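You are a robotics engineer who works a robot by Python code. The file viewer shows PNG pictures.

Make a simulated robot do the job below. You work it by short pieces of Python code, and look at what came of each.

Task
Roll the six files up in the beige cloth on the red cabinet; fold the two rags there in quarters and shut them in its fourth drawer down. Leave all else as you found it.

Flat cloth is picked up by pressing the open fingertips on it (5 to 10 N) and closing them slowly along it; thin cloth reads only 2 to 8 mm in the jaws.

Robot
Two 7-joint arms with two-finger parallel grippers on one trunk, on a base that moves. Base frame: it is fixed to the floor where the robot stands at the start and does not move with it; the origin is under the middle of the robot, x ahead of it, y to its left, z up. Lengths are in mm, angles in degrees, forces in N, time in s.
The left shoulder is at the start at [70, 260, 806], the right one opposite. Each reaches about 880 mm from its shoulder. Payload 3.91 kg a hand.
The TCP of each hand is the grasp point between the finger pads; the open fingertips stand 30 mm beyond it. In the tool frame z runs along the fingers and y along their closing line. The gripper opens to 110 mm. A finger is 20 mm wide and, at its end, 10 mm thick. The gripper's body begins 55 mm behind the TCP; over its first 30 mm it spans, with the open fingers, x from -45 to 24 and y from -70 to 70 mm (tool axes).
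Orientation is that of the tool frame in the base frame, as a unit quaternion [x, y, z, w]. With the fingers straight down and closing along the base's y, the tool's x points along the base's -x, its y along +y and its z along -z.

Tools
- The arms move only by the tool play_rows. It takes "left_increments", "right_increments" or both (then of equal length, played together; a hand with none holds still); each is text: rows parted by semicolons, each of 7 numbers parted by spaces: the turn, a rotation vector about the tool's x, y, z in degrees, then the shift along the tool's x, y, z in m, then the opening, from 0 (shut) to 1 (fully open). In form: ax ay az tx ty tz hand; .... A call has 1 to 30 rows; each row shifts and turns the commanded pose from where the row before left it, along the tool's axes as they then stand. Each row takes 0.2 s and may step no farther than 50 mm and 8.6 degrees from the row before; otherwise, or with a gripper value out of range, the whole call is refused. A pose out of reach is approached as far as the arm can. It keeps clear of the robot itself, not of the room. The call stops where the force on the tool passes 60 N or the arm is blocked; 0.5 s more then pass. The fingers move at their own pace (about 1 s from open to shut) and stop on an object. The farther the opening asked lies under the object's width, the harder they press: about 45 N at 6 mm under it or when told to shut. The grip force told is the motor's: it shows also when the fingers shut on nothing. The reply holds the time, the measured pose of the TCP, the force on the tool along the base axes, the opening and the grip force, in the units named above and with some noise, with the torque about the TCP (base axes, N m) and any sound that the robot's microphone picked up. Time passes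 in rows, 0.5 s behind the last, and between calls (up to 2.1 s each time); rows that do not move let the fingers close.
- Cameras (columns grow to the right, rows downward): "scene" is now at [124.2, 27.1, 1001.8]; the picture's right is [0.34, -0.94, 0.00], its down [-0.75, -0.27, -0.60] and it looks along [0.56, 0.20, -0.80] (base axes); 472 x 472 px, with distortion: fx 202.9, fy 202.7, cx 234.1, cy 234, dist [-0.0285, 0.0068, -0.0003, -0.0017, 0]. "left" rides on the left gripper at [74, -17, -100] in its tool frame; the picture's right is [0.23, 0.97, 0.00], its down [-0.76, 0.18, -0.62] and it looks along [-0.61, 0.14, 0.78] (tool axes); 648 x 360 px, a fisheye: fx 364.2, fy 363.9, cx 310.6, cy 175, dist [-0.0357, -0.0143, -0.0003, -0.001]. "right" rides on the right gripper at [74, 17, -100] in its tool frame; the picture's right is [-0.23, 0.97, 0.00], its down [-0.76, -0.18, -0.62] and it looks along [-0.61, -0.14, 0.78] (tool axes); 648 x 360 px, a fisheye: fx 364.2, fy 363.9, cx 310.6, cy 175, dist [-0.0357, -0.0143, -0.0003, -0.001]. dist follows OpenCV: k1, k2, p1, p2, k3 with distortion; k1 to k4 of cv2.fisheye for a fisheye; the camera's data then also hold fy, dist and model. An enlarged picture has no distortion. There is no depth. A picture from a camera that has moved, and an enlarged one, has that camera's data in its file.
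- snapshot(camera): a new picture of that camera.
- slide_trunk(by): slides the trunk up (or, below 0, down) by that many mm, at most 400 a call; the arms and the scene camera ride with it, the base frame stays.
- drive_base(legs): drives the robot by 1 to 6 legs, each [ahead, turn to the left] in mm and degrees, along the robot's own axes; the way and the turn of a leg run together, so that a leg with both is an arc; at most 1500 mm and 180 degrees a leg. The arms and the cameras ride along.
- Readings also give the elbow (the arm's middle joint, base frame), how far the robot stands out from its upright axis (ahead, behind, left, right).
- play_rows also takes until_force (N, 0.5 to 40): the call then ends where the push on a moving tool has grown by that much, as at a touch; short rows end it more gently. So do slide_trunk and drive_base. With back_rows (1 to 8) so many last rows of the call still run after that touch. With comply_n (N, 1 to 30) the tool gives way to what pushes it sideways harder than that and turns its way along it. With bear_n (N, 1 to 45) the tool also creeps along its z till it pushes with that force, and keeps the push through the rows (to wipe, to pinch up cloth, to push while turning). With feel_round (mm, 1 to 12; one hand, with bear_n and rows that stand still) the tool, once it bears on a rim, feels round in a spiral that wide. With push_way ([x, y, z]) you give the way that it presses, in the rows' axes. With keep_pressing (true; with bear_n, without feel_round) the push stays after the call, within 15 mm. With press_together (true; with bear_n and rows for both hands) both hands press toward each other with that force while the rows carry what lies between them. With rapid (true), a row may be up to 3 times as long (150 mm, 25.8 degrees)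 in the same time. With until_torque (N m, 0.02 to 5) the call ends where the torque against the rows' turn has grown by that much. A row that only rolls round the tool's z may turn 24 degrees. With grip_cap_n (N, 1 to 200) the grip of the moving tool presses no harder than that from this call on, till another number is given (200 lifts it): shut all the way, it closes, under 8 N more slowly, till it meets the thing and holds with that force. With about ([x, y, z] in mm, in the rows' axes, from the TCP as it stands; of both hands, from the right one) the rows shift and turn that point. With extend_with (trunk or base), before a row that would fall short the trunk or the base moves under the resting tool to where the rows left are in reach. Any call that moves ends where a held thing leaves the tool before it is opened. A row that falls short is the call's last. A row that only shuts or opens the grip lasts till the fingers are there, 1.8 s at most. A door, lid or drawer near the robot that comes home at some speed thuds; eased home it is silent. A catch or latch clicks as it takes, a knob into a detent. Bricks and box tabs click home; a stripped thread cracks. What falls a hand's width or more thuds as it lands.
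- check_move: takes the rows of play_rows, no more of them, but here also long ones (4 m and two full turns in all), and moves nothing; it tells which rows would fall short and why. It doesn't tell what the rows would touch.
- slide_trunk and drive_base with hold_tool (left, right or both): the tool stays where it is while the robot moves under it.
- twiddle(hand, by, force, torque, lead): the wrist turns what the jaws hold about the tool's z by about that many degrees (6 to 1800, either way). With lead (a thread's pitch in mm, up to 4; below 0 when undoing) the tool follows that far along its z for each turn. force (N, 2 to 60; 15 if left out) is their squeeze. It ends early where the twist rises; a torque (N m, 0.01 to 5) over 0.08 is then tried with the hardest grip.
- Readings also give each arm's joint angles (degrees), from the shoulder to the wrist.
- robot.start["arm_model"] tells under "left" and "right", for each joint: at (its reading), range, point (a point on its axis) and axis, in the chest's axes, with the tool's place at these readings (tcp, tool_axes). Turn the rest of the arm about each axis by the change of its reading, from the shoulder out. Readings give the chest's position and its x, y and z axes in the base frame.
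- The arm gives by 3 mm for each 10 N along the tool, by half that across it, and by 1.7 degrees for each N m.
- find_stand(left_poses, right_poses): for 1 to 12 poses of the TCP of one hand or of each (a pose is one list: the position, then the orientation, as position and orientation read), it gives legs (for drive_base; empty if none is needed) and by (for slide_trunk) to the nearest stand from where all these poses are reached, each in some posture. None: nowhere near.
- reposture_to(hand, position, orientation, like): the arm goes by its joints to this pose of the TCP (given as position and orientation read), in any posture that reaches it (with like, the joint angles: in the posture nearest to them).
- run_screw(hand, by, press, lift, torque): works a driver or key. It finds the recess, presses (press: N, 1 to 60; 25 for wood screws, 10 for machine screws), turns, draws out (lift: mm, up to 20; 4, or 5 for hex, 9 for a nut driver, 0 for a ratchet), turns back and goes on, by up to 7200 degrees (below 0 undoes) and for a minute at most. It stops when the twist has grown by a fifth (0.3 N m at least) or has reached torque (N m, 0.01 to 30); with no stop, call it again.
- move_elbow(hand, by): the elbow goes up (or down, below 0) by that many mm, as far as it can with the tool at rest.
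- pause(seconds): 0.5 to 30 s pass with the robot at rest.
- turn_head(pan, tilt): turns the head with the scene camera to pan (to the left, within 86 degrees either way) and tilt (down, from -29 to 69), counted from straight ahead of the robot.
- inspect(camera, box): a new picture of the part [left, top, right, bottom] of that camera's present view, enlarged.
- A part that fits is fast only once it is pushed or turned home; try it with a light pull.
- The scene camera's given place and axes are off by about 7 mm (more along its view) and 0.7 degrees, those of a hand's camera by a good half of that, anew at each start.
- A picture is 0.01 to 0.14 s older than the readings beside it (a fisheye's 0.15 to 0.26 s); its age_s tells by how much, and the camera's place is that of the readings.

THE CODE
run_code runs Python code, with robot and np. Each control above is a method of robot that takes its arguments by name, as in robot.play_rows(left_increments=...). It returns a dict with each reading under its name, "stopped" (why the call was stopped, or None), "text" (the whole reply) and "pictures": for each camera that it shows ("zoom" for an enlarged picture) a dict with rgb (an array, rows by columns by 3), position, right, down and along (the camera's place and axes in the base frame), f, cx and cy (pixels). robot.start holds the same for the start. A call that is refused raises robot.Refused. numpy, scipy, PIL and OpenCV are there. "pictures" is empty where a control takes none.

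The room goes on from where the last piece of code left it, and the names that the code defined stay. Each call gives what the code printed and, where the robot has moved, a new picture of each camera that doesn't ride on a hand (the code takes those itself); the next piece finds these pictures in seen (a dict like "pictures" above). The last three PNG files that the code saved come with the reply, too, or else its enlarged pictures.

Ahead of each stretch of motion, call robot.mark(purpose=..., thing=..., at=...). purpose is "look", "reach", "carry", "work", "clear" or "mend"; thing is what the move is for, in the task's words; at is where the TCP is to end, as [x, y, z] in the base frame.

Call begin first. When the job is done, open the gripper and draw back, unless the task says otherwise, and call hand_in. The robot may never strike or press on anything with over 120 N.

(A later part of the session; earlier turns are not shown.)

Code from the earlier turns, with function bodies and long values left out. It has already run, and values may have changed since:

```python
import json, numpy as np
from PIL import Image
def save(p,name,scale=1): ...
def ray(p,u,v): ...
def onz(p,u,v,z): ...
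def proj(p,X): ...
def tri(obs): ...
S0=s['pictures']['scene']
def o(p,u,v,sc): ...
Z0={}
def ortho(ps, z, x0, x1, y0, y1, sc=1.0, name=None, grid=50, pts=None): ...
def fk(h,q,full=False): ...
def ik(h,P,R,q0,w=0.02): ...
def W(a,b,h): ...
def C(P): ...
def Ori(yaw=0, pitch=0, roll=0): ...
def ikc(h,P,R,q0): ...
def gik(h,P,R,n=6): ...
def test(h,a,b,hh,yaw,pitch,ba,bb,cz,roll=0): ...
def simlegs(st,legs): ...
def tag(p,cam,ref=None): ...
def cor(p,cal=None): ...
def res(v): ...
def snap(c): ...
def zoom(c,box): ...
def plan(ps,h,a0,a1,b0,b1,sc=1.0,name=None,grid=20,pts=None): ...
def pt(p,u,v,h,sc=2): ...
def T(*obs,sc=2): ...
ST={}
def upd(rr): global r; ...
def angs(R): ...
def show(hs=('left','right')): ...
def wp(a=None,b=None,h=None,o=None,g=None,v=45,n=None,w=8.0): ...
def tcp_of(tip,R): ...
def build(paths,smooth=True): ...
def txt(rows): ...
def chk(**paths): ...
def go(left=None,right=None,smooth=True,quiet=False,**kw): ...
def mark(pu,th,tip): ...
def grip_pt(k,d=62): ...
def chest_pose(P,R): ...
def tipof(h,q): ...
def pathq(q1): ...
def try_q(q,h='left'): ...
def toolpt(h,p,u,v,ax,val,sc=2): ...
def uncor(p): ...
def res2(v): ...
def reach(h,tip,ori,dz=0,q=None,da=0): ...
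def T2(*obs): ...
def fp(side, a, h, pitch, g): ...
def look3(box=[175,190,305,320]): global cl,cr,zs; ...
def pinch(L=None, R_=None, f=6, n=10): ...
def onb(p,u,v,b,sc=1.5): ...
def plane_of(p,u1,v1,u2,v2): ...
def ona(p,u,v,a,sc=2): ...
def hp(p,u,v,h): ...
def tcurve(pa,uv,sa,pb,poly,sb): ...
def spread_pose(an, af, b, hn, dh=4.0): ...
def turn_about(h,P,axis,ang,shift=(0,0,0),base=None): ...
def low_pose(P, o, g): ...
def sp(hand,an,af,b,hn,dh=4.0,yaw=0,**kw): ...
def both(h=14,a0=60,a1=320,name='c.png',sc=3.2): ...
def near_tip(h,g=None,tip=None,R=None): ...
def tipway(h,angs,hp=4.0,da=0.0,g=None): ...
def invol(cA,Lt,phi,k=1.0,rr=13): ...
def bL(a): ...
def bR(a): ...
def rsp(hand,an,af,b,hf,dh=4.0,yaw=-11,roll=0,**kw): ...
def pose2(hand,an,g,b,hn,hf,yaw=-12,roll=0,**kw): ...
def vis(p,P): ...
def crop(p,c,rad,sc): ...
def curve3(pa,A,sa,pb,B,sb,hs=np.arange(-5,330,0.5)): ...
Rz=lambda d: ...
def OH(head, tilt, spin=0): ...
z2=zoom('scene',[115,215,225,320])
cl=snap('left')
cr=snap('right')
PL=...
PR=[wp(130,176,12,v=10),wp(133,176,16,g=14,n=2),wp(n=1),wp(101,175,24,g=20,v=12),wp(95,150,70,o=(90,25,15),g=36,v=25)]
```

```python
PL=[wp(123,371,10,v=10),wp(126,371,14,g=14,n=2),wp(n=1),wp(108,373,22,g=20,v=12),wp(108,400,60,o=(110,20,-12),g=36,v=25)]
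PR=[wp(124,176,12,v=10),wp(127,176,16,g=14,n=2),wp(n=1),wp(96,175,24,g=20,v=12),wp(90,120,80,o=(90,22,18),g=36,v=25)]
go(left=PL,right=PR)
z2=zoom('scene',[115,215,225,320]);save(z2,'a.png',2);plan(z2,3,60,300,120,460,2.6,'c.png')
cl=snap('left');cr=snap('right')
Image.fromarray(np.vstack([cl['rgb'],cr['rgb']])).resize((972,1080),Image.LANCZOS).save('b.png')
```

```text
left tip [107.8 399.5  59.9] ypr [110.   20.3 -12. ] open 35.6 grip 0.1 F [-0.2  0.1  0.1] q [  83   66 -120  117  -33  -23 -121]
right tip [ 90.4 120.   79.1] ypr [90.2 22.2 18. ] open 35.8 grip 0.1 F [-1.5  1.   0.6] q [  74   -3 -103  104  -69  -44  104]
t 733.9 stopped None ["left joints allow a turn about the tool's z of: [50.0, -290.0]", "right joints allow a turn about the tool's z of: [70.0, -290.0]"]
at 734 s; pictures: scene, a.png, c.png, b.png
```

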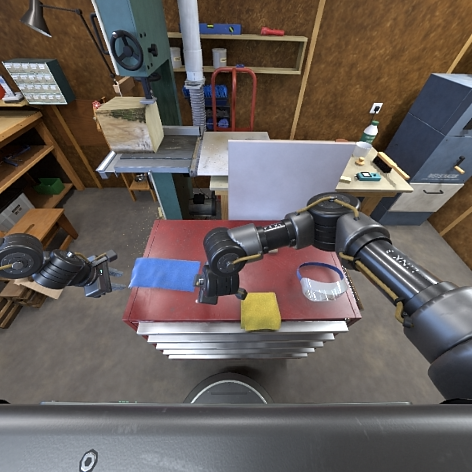

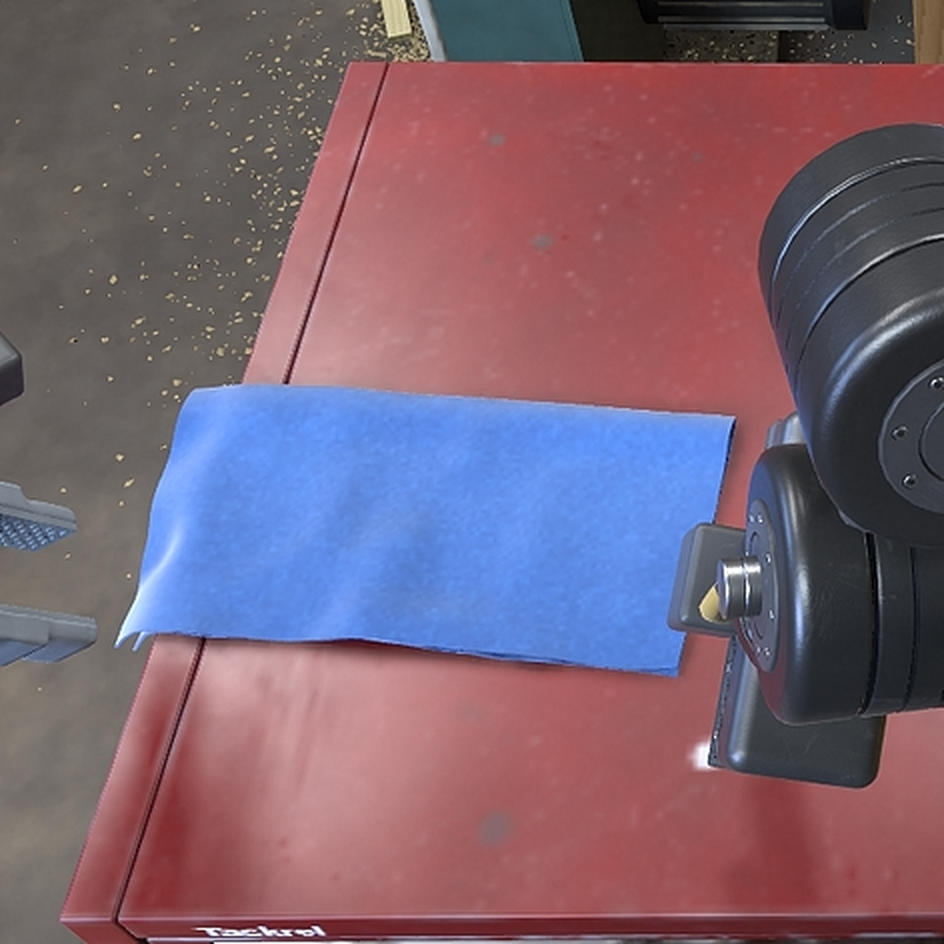

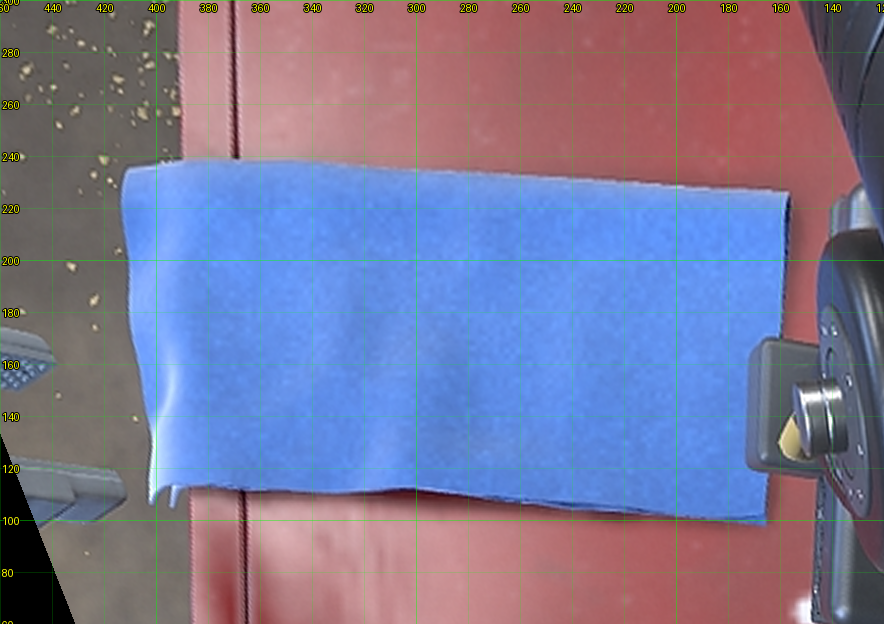

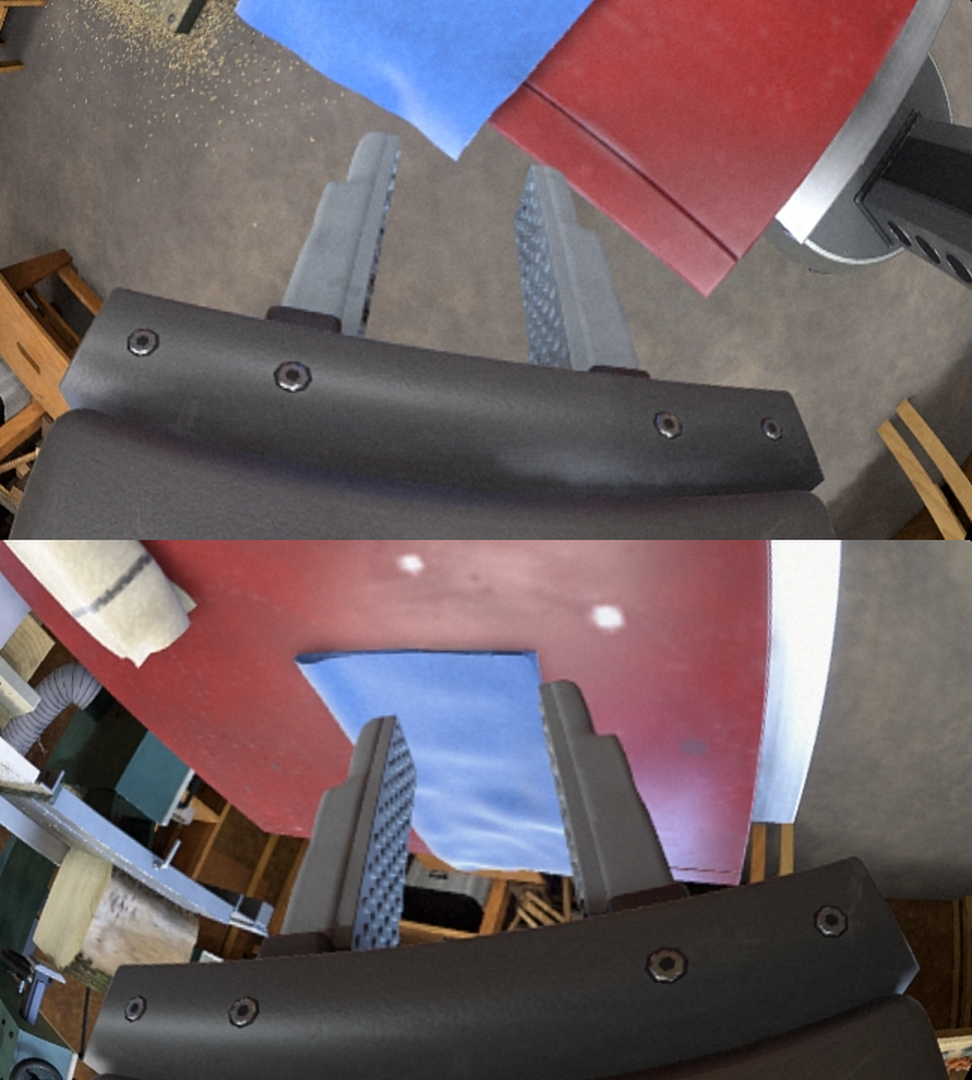

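```python
for hd in (-88,-78,-70):
    print(hd);chk(left=[wp(150,440,35,o=OH(hd,45,60),g=46,v=30),wp(165,432,-6,o=OH(hd,66,90),g=48,v=30),wp(177,388,-9,v=15)])
```

```text
-88
{'left': 17}
every row is in reach
-78
{'left': 18}
every row is in reach
-70
{'left': 18}
every row is in reach
at 734 s; pictures: scene
```

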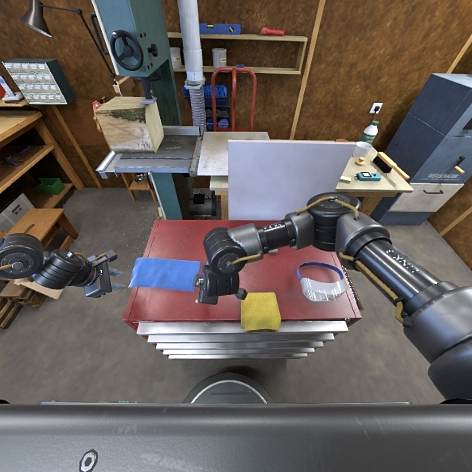

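```python
mark('reach','blue rag',(177,391,13))
PL=[wp(150,440,35,o=OH(-88,45,60),g=46,v=30),wp(175,430,-6,o=OH(-88,66,90),g=48,v=30)]
PR=[wp(100,-10,120,o=(92,18,16),v=30),wp(110,-110,140,o=(95,15,15),g=40,v=30)]
go(left=PL,right=PR)
cl=snap('left');save(cl,'b.png',2)
```

```text
left tip [173.3 431.   -3.1] ypr [178.8   1.3 -64.4] open 47.6 grip 0.1 F [ 0.   0.3 -0.4] q [  51   33 -110   10   -8   94  -57]
right tip [ 109.5 -109.5  140.2] ypr [95.  15.1 15.3] open 38.8 grip 0.0 F [-1.   1.   0.2] q [ 82  35 -98 127 -68 -27  84]
t 737.1 stopped None ['left hand out of reach, approached as far as the arm can: row 13 (row 13: the arm is stretched; short by 4.0 mm and 2.0 degrees)', "left joints allow a turn about the tool's z of: [130.0, -230.0]", "right joints allow a turn about the tool's z of: [80.0, -250.0]"]
at 737 s; pictures: scene, b.png
```

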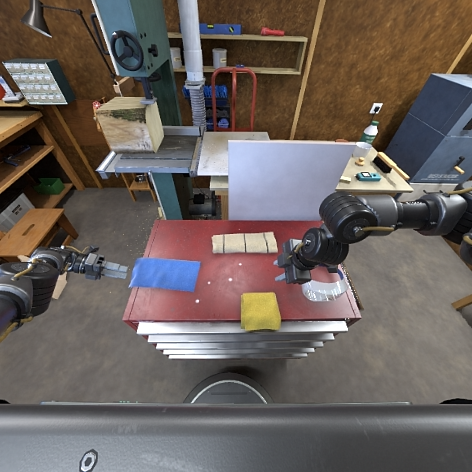

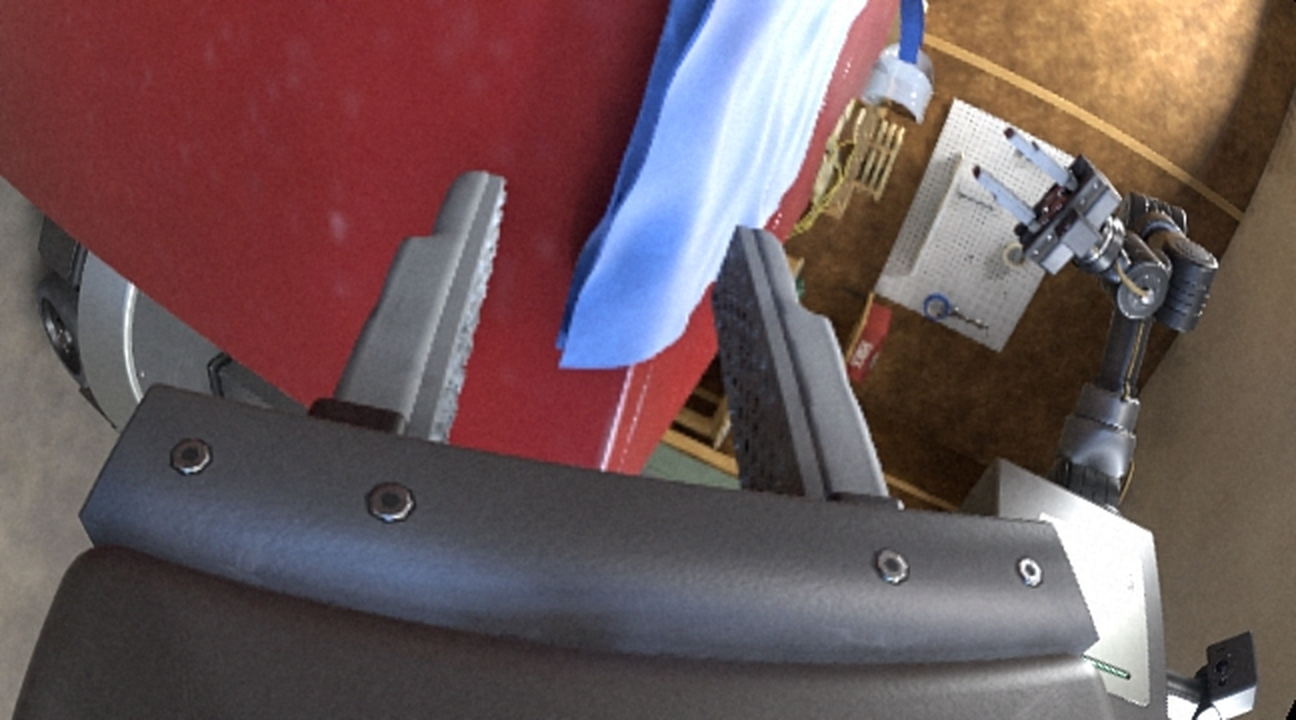

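```python
for u,v in ((670,0),(645,85),(615,190),(580,255),(557,346)):
    print('low',[ona(cl,u,v,a,2).round(0).tolist() for a in (190,176,160,140,116)])
for u,v in ((712,0),(680,70),(640,160),(605,240),(560,367)):
    print('top',[ona(cl,u,v,a,2).round(0).tolist() for a in (190,176,160,140,116)])
```

```text
low [[190.0, 212.0, -82.0], [176.0, 125.0, -113.0], [160.0, 26.0, -149.0], [140.0, -98.0, -194.0], [116.0, -246.0, -248.0]]
low [[190.0, 372.0, -25.0], [176.0, 326.0, -42.0], [160.0, 273.0, -62.0], [140.0, 206.0, -86.0], [116.0, 126.0, -116.0]]
low [[190.0, 443.0, 0.0], [176.0, 414.0, -10.0], [160.0, 382.0, -23.0], [140.0, 340.0, -38.0], [116.0, 291.0, -57.0]]
low [[190.0, 469.0, 7.0], [176.0, 447.0, -2.0], [160.0, 421.0, -13.0], [140.0, 389.0, -26.0], [116.0, 351.0, -42.0]]
low [[190.0, 491.0, 16.0], [176.0, 474.0, 8.0], [160.0, 455.0, 0.0], [140.0, 431.0, -10.0], [116.0, 402.0, -22.0]]
top [[190.0, 168.0, -74.0], [176.0, 70.0, -104.0], [160.0, -42.0, -137.0], [140.0, -182.0, -180.0], [116.0, -349.0, -230.0]]
top [[190.0, 344.0, -25.0], [176.0, 290.0, -42.0], [160.0, 228.0, -62.0], [140.0, 152.0, -87.0], [116.0, 60.0, -117.0]]
top [[190.0, 426.0, -2.0], [176.0, 392.0, -14.0], [160.0, 354.0, -27.0], [140.0, 307.0, -44.0], [116.0, 250.0, -64.0]]
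top [[190.0, 462.0, 8.0], [176.0, 438.0, -1.0], [160.0, 410.0, -12.0], [140.0, 376.0, -25.0], [116.0, 334.0, -40.0]]
top [[190.0, 495.0, 18.0], [176.0, 479.0, 11.0], [160.0, 460.0, 4.0], [140.0, 437.0, -6.0], [116.0, 410.0, -17.0]]
at 737 s; pictures: none, as the robot has not moved
```

```python
ST['left']['g']=48
PL=[wp(174,410,-3,o=OH(-89,64,90),g=42,v=12),wp(176,386.5,-3,g=40,v=12),wp(176,385.5,6,n=2),wp(176,391.5,13.5,g=30,n=2),wp(176,392,20,g=22,n=2),wp(176,387.5,19,g=16,n=2)]
chk(left=PL);go(left=PL,smooth=False)
cl=snap('left');save(cl,'b.png',2)
z2=zoom('scene',[112,245,172,300]);save(z2,'a.png',2)
```

```text
{'left': 12}
every row is in reach
left tip [175.9 386.5  19. ] ypr [-179.4    0.9  -64. ] open 15.8 grip 0.2 F [ 0.4  0.3 -0.5] q [  59   42 -104   39  -36   74  -75]
t 739.8 stopped None ["left joints allow a turn about the tool's z of: [170.0, -270.0]"]
at 740 s; pictures: scene, b.png, a.png
```

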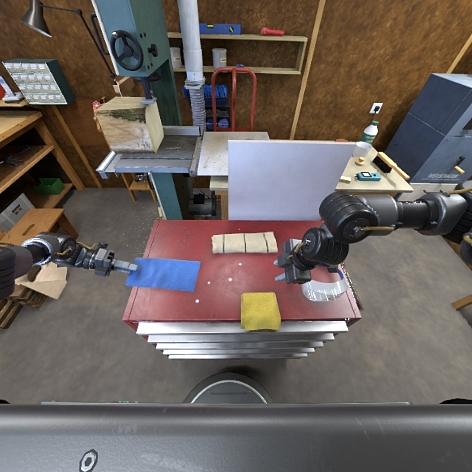

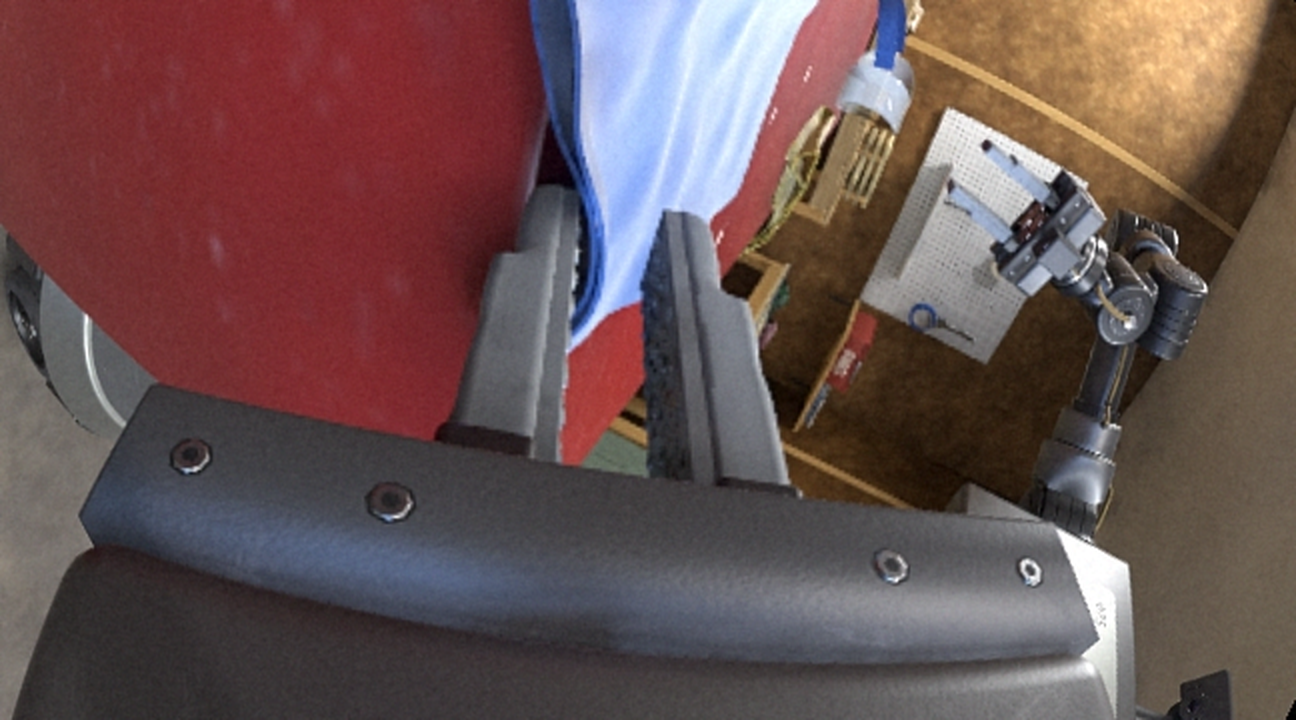

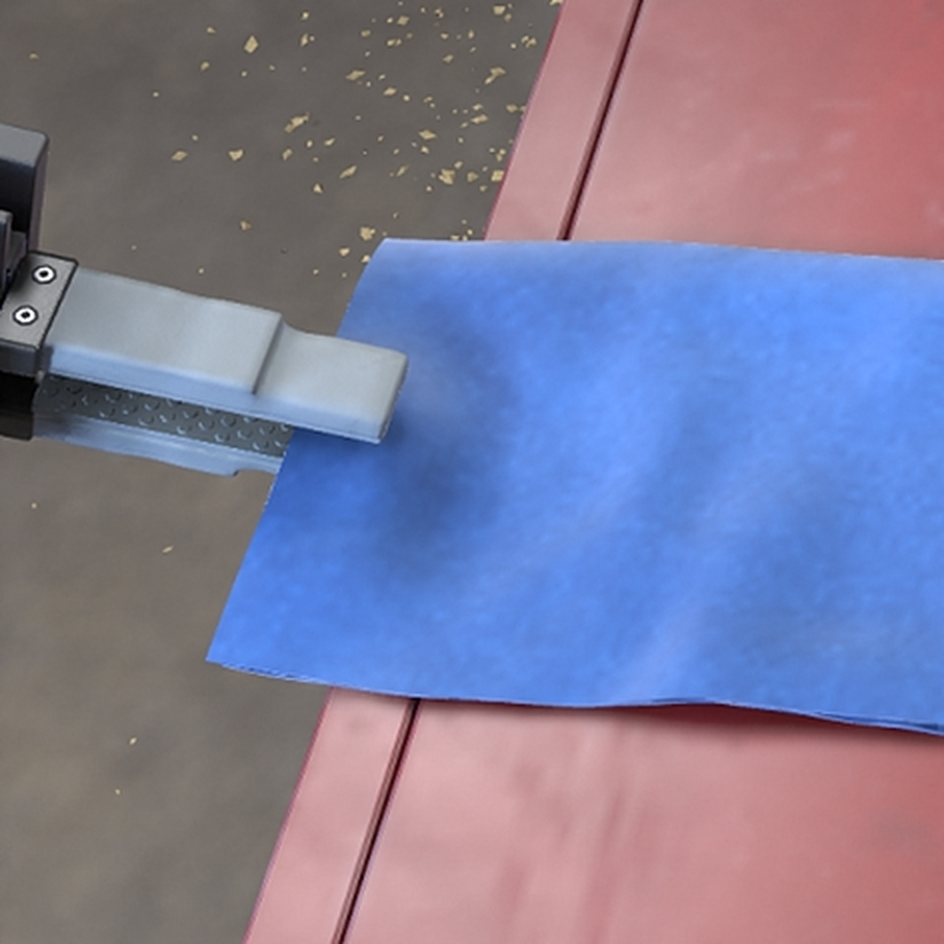

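```python
go(left=[wp(176,389,14,g=0,n=3),wp(n=2)])
mark('work','blue rag',(40,345,245))
P1=[wp(174,370,70,o=OH(-89,52,90),v=30),wp(160,315,180,o=OH(-88,30,90),v=35),wp(110,305,252,o=OH(-87,14,90),v=35),wp(42,345,248,o=OH(-87,10,90),v=30)]
P2=[wp(42,325,224,v=20),wp(42,255,176,o=OH(-87,8,90),v=22),wp(42,152,104,v=22)]
chk(left=P1+[wp(42,152,104,v=80),wp(42,265,15,o=OH(-87,45,90),v=60)])
go(left=P1)
z2=zoom('scene',[70,210,210,350]);z2=zoom('scene',[70,210,210,350]);save(z2,'a.png',2)
cl=snap('left');cr=snap('right')
Image.fromarray(np.vstack([cl['rgb'],cr['rgb']])).resize((972,1080),Image.LANCZOS).save('b.png')
```

```text
left tip [176.7 389.4  14. ] ypr [-179.4    0.9  -64. ] open 2.6 grip 45.3 F [ 0.1  0.2 -0.6] q [  58   41 -105   36  -34   76  -74]
t 741.0 stopped None ["left joints allow a turn about the tool's z of: [170.0, -260.0]"]
{'left': 22}
every row is in reach
left tip [ 41.9 345.2 248.3] ypr [-176.8    0.8  -10.3] open 2.6 grip 45.3 F [ 0.1 -0.  -0.3] q [ 112   60 -109  135  -72   10  -12]
t 744.2 stopped None ["left joints allow a turn about the tool's z of: [160.0, -180.0]"]
at 745 s; pictures: scene, a.png, b.png
```

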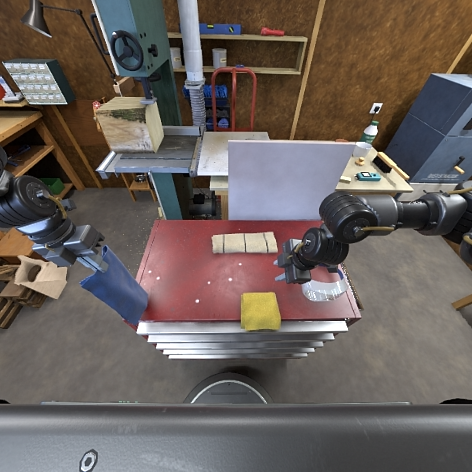

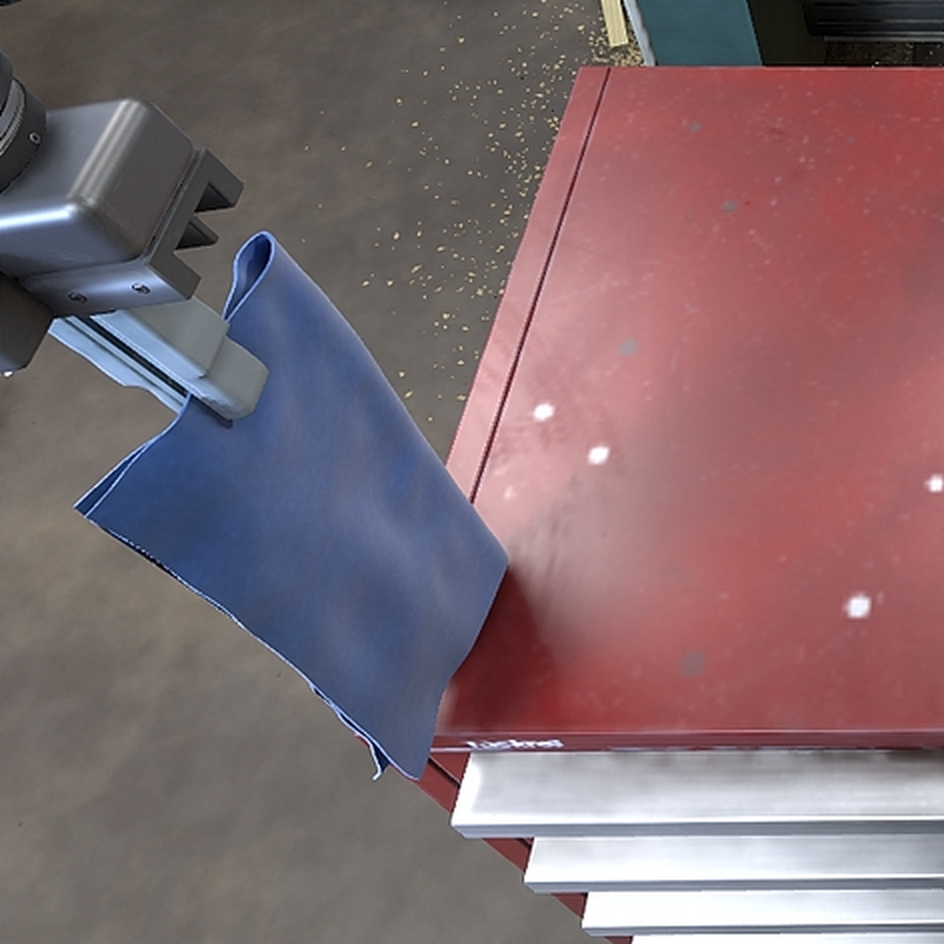

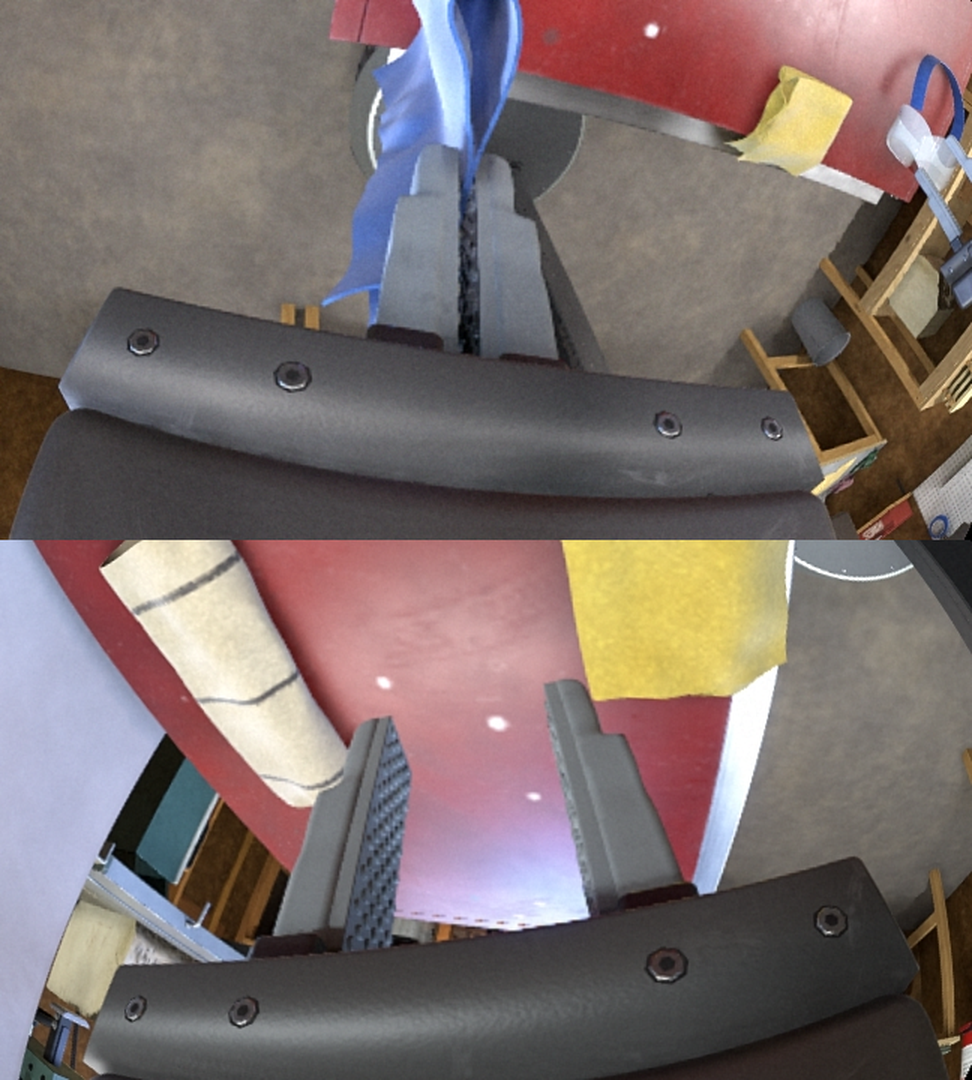

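```python
print(pt(z2,415,780,24),pt(z2,508,565,24))
go(left=P2)
z2=zoom('scene',[125,245,235,345]);save(z2,'a.png',2);plan(z2,2,-50,150,100,380,3,'c.png')
cl=snap('left');save(cl,'b.png',2)
```

```text
[-29.5 337.9  24. ] [ 74.5 326.2  24. ]
left tip [ 40.8 152.8 103. ] ypr [-177.     0.1   -8. ] open 2.6 grip 44.8 F [-0.3  0.1  0.1] q [  88   23 -111  124  -65  -15   10]
t 749.3 stopped None ["left joints allow a turn about the tool's z of: [180.0, -160.0]"]
at 749 s; pictures: scene, a.png, c.png, b.png
```

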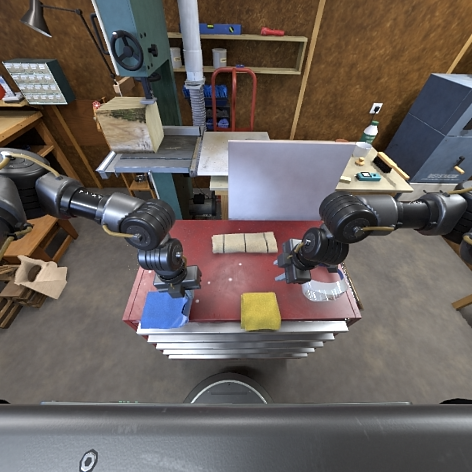

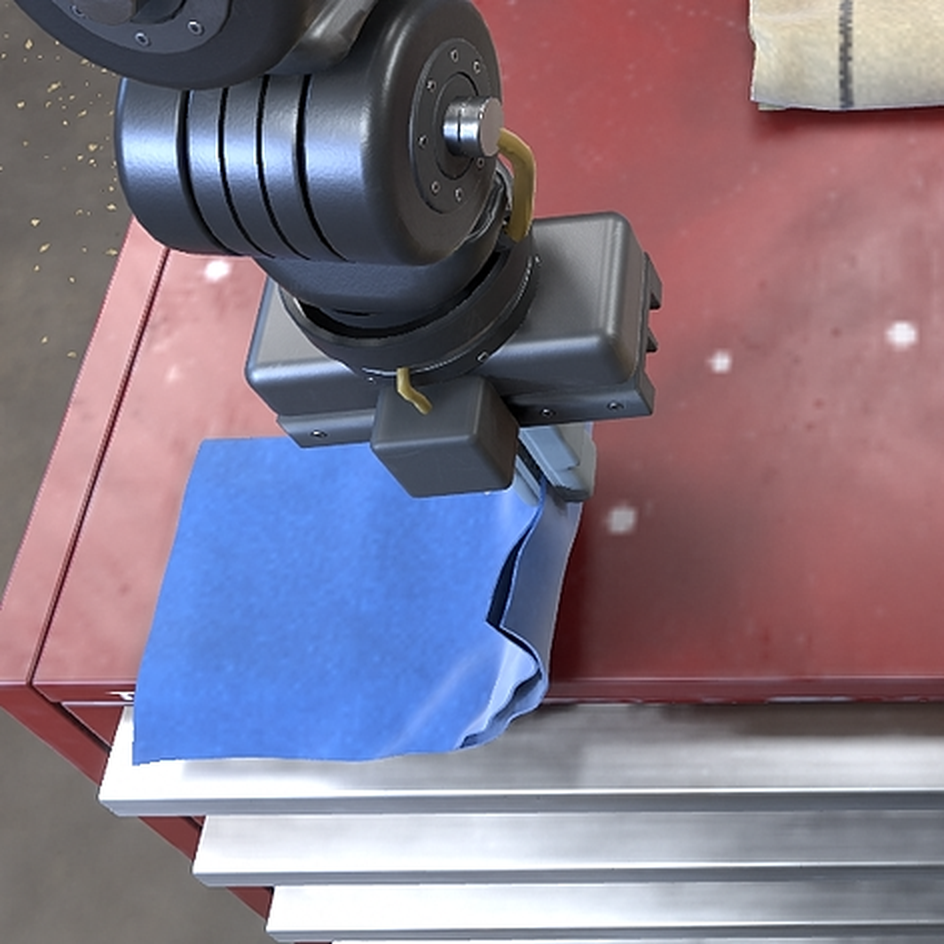

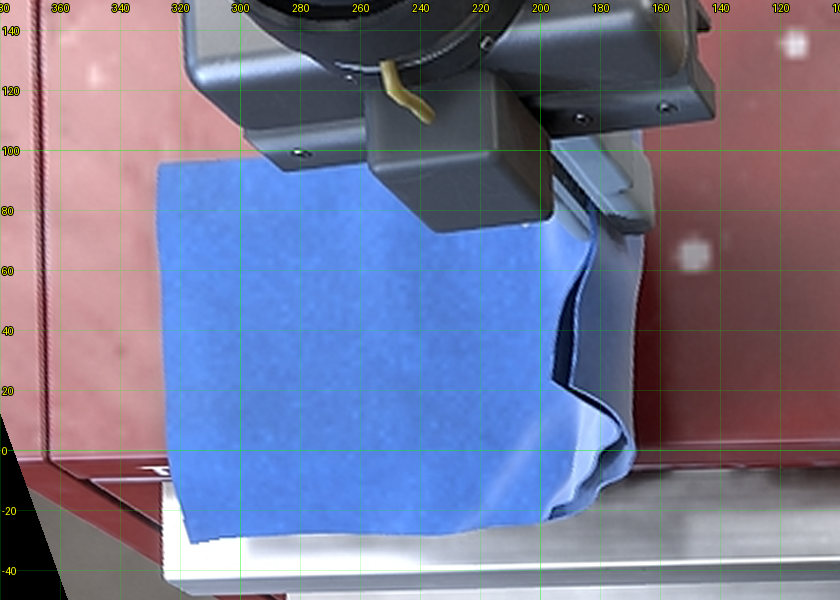

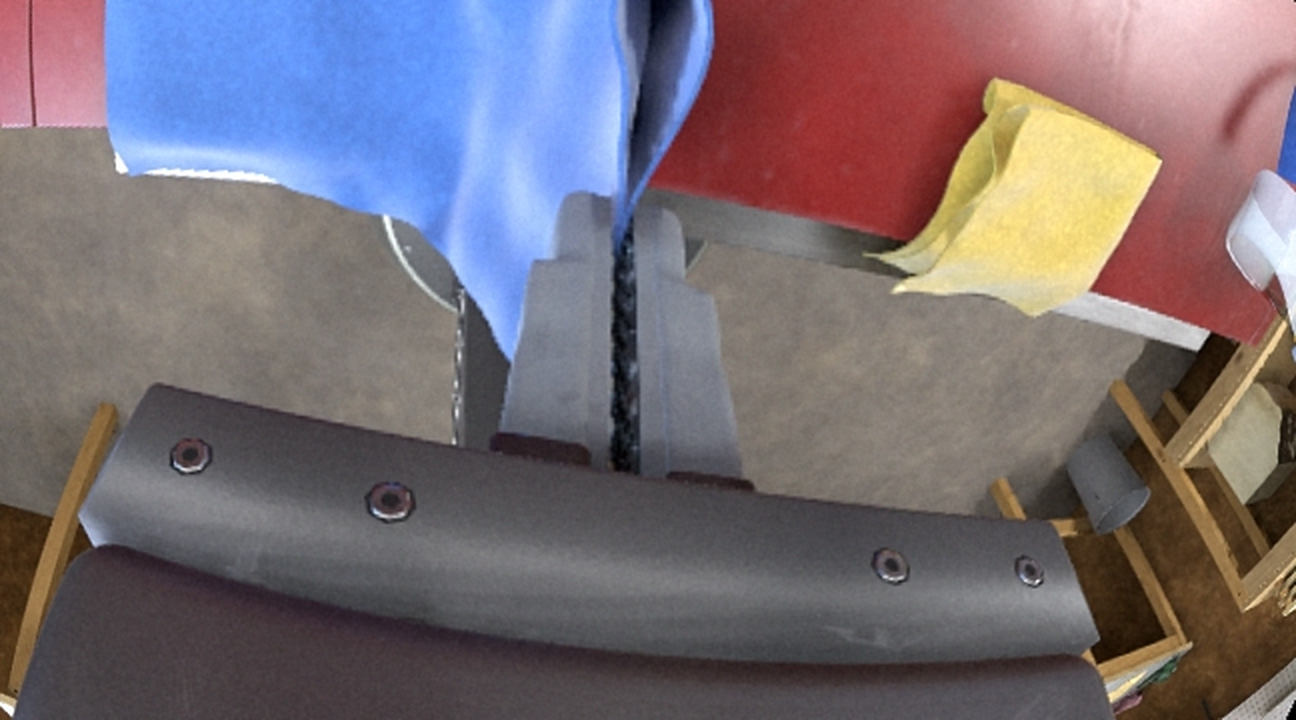

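```python
P3=[wp(41,195,110,o=OH(-88,16,90),v=20),wp(40,235,78,o=OH(-88,28,90),v=20),wp(39,268,46,o=OH(-88,38,90),v=20),wp(38,291,26,o=OH(-88,44,90),v=20)]
chk(left=P3);go(left=P3)
z2=zoom('scene',[125,255,215,345]);save(z2,'a.png',2);plan(z2,4,-50,150,150,380,3,'c.png')
cl=snap('left');save(cl,'b.png',2)
```

```text
{'left': 11}
every row is in reach
left tip [ 38.3 292.   26.6] ypr [-178.8    1.4  -43.5] open 2.6 grip 44.7 F [ 0.2  0.3 -0.5] q [  64   63 -109  106  -24   13  -54]
t 752.1 stopped None ["left joints allow a turn about the tool's z of: [120.0, -230.0]"]
at 752 s; pictures: scene, a.png, c.png, b.png
```

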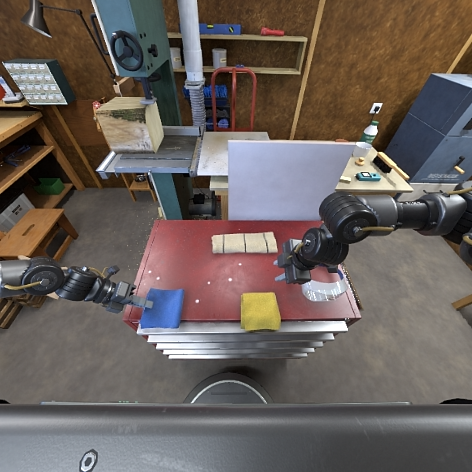

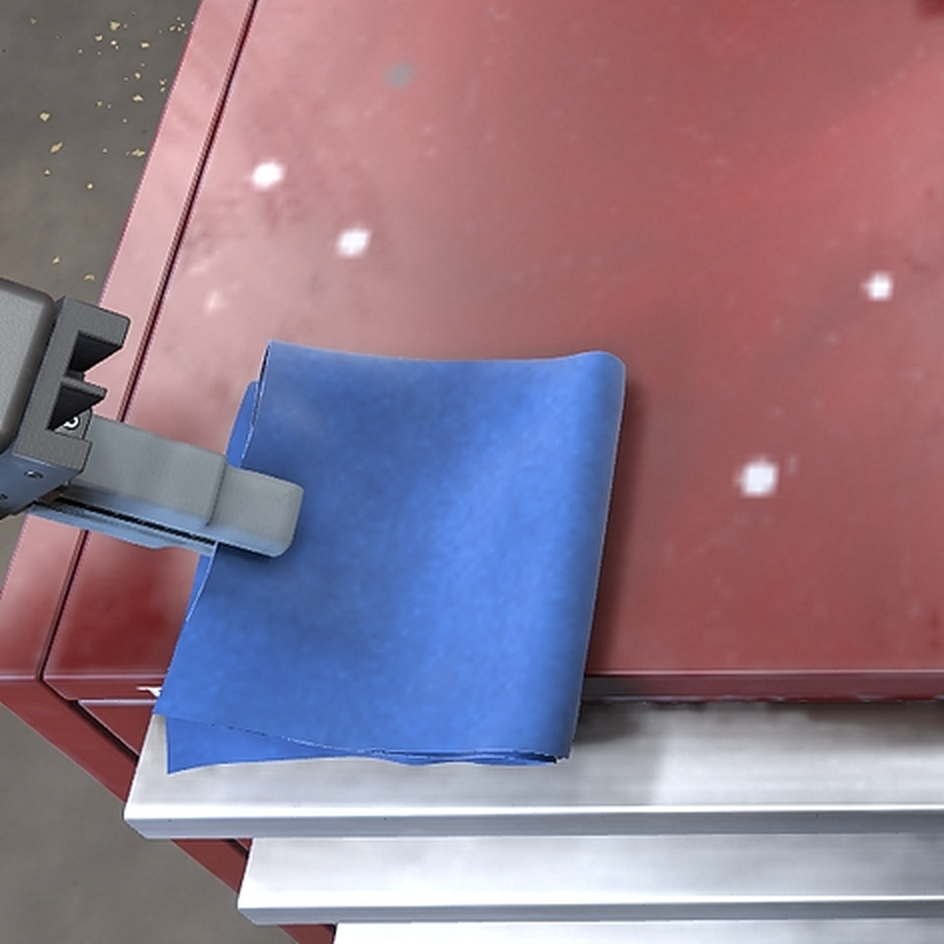

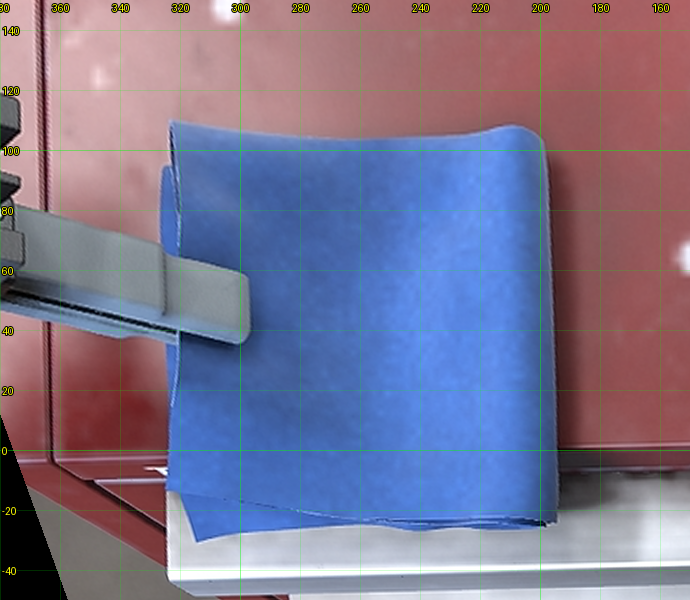

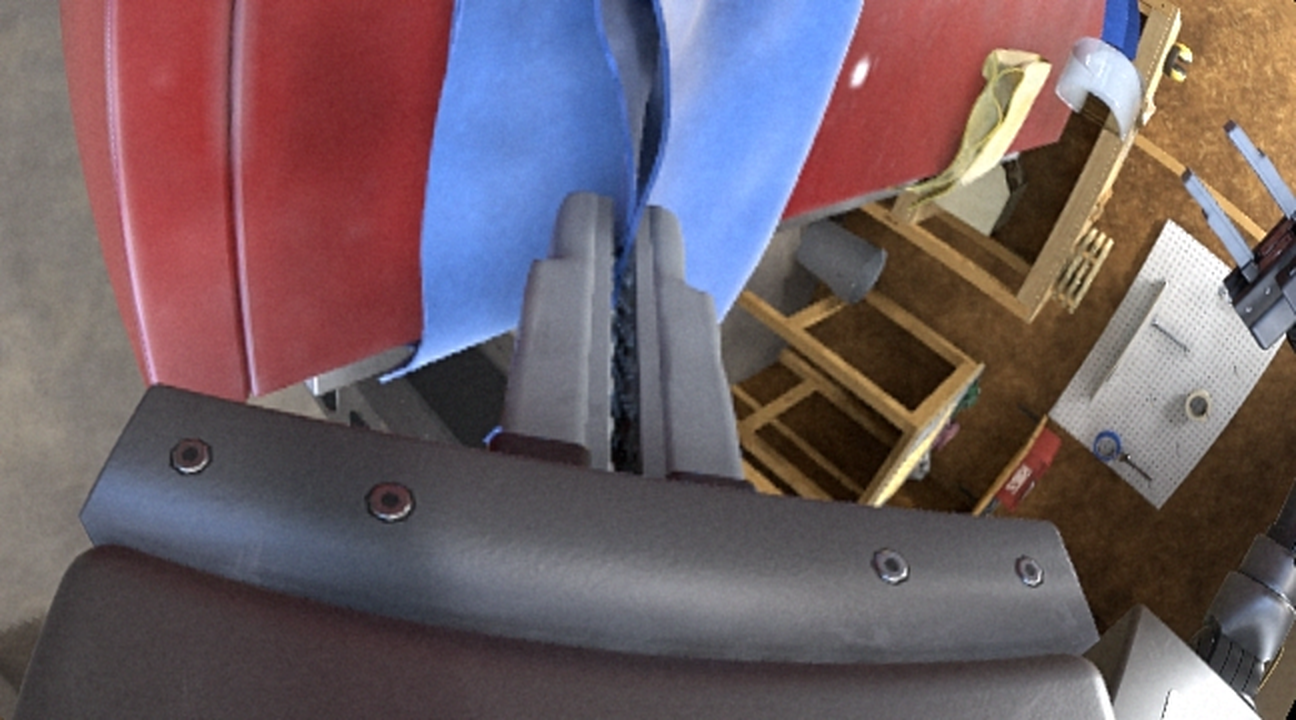

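```python
mark('clear','blue rag',(20,380,80))
P4=[wp(37,304,15,v=10),wp(37,301,19,g=16,n=2),wp(n=1),wp(36,336,25,g=22,v=14),wp(25,375,70,o=OH(-80,45,92),g=36,v=30)]
chk(left=P4);go(left=P4)
z2=zoom('scene',[125,255,215,345]);save(z2,'a.png',2);plan(z2,6,-50,150,150,380,3,'c.png')
zl=zoom('left',[230,0,450,170]);save(zl,'b.png',1.5)
```

```text
{'left': 11}
every row is in reach
left tip [ 25.5 374.6  70.3] ypr [-170.8    7.1  -44.6] open 35.6 grip 0.0 F [ 0.3  0.2 -0.3] q [  65   77 -107  108  -26   20  -52]
t 754.8 stopped None ["left joints allow a turn about the tool's z of: [120.0, -220.0]"]
at 755 s; pictures: scene, a.png, c.png, b.png
```

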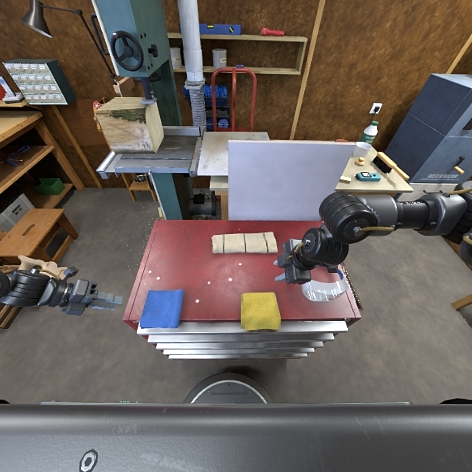

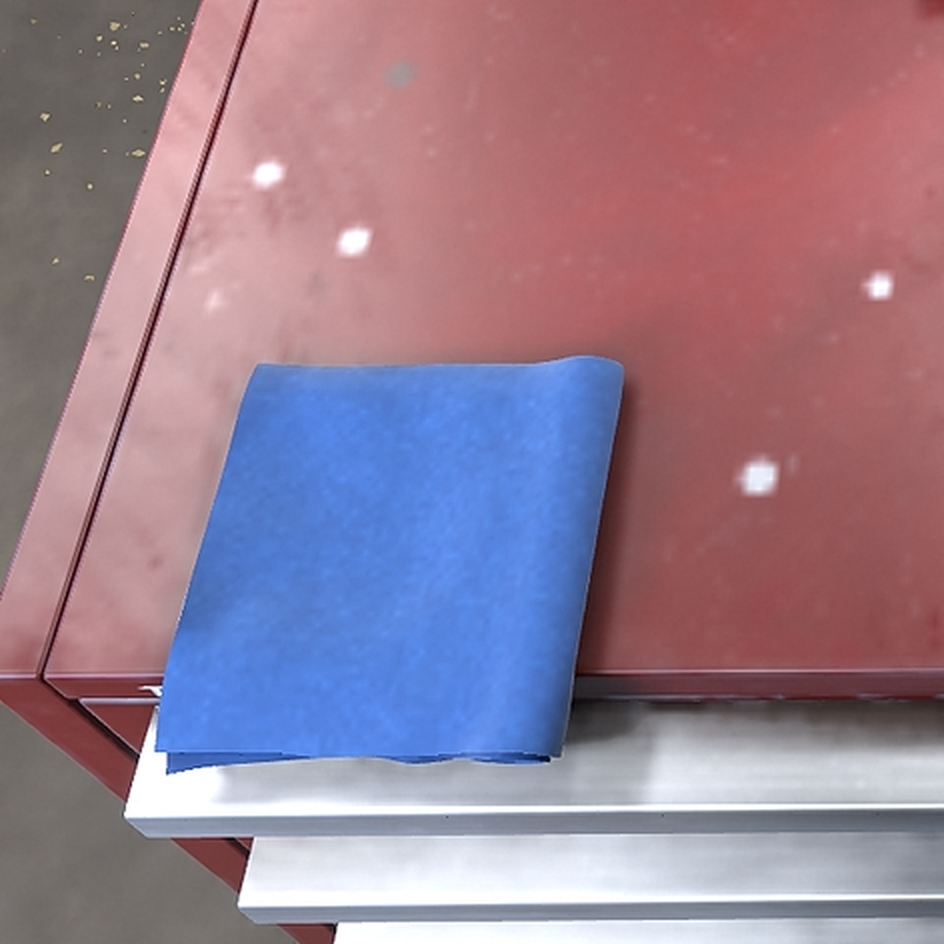

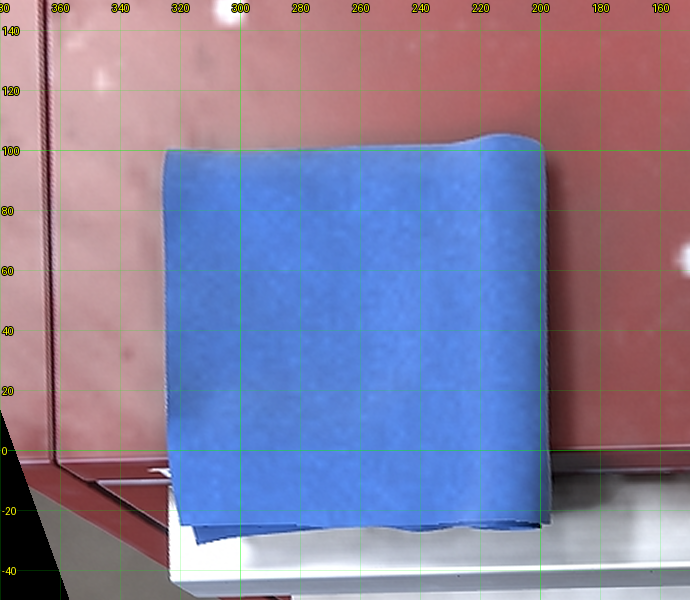

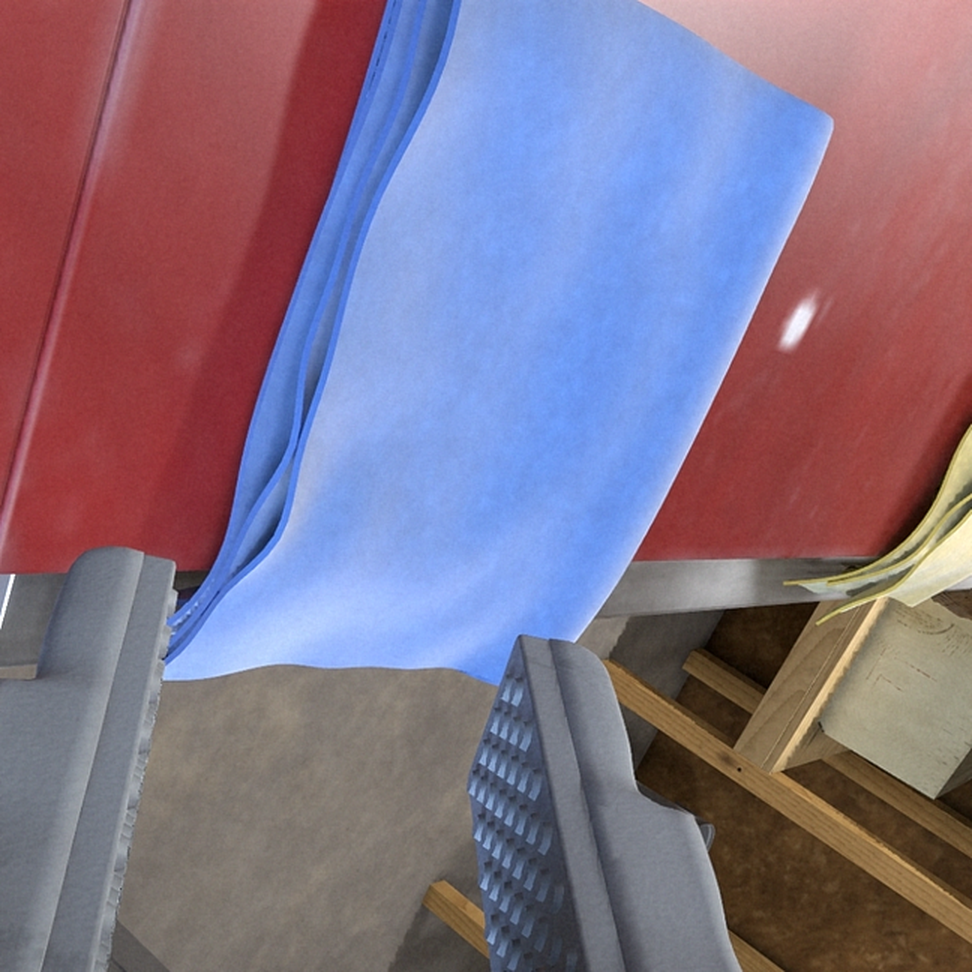

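```python
save(Z0['hl'],'a.png',2);save(Z0['hr'],'b.png',2);save(S0,'c.png',2)
```

```text
at 755 s; pictures: a.png, b.png, c.png
```

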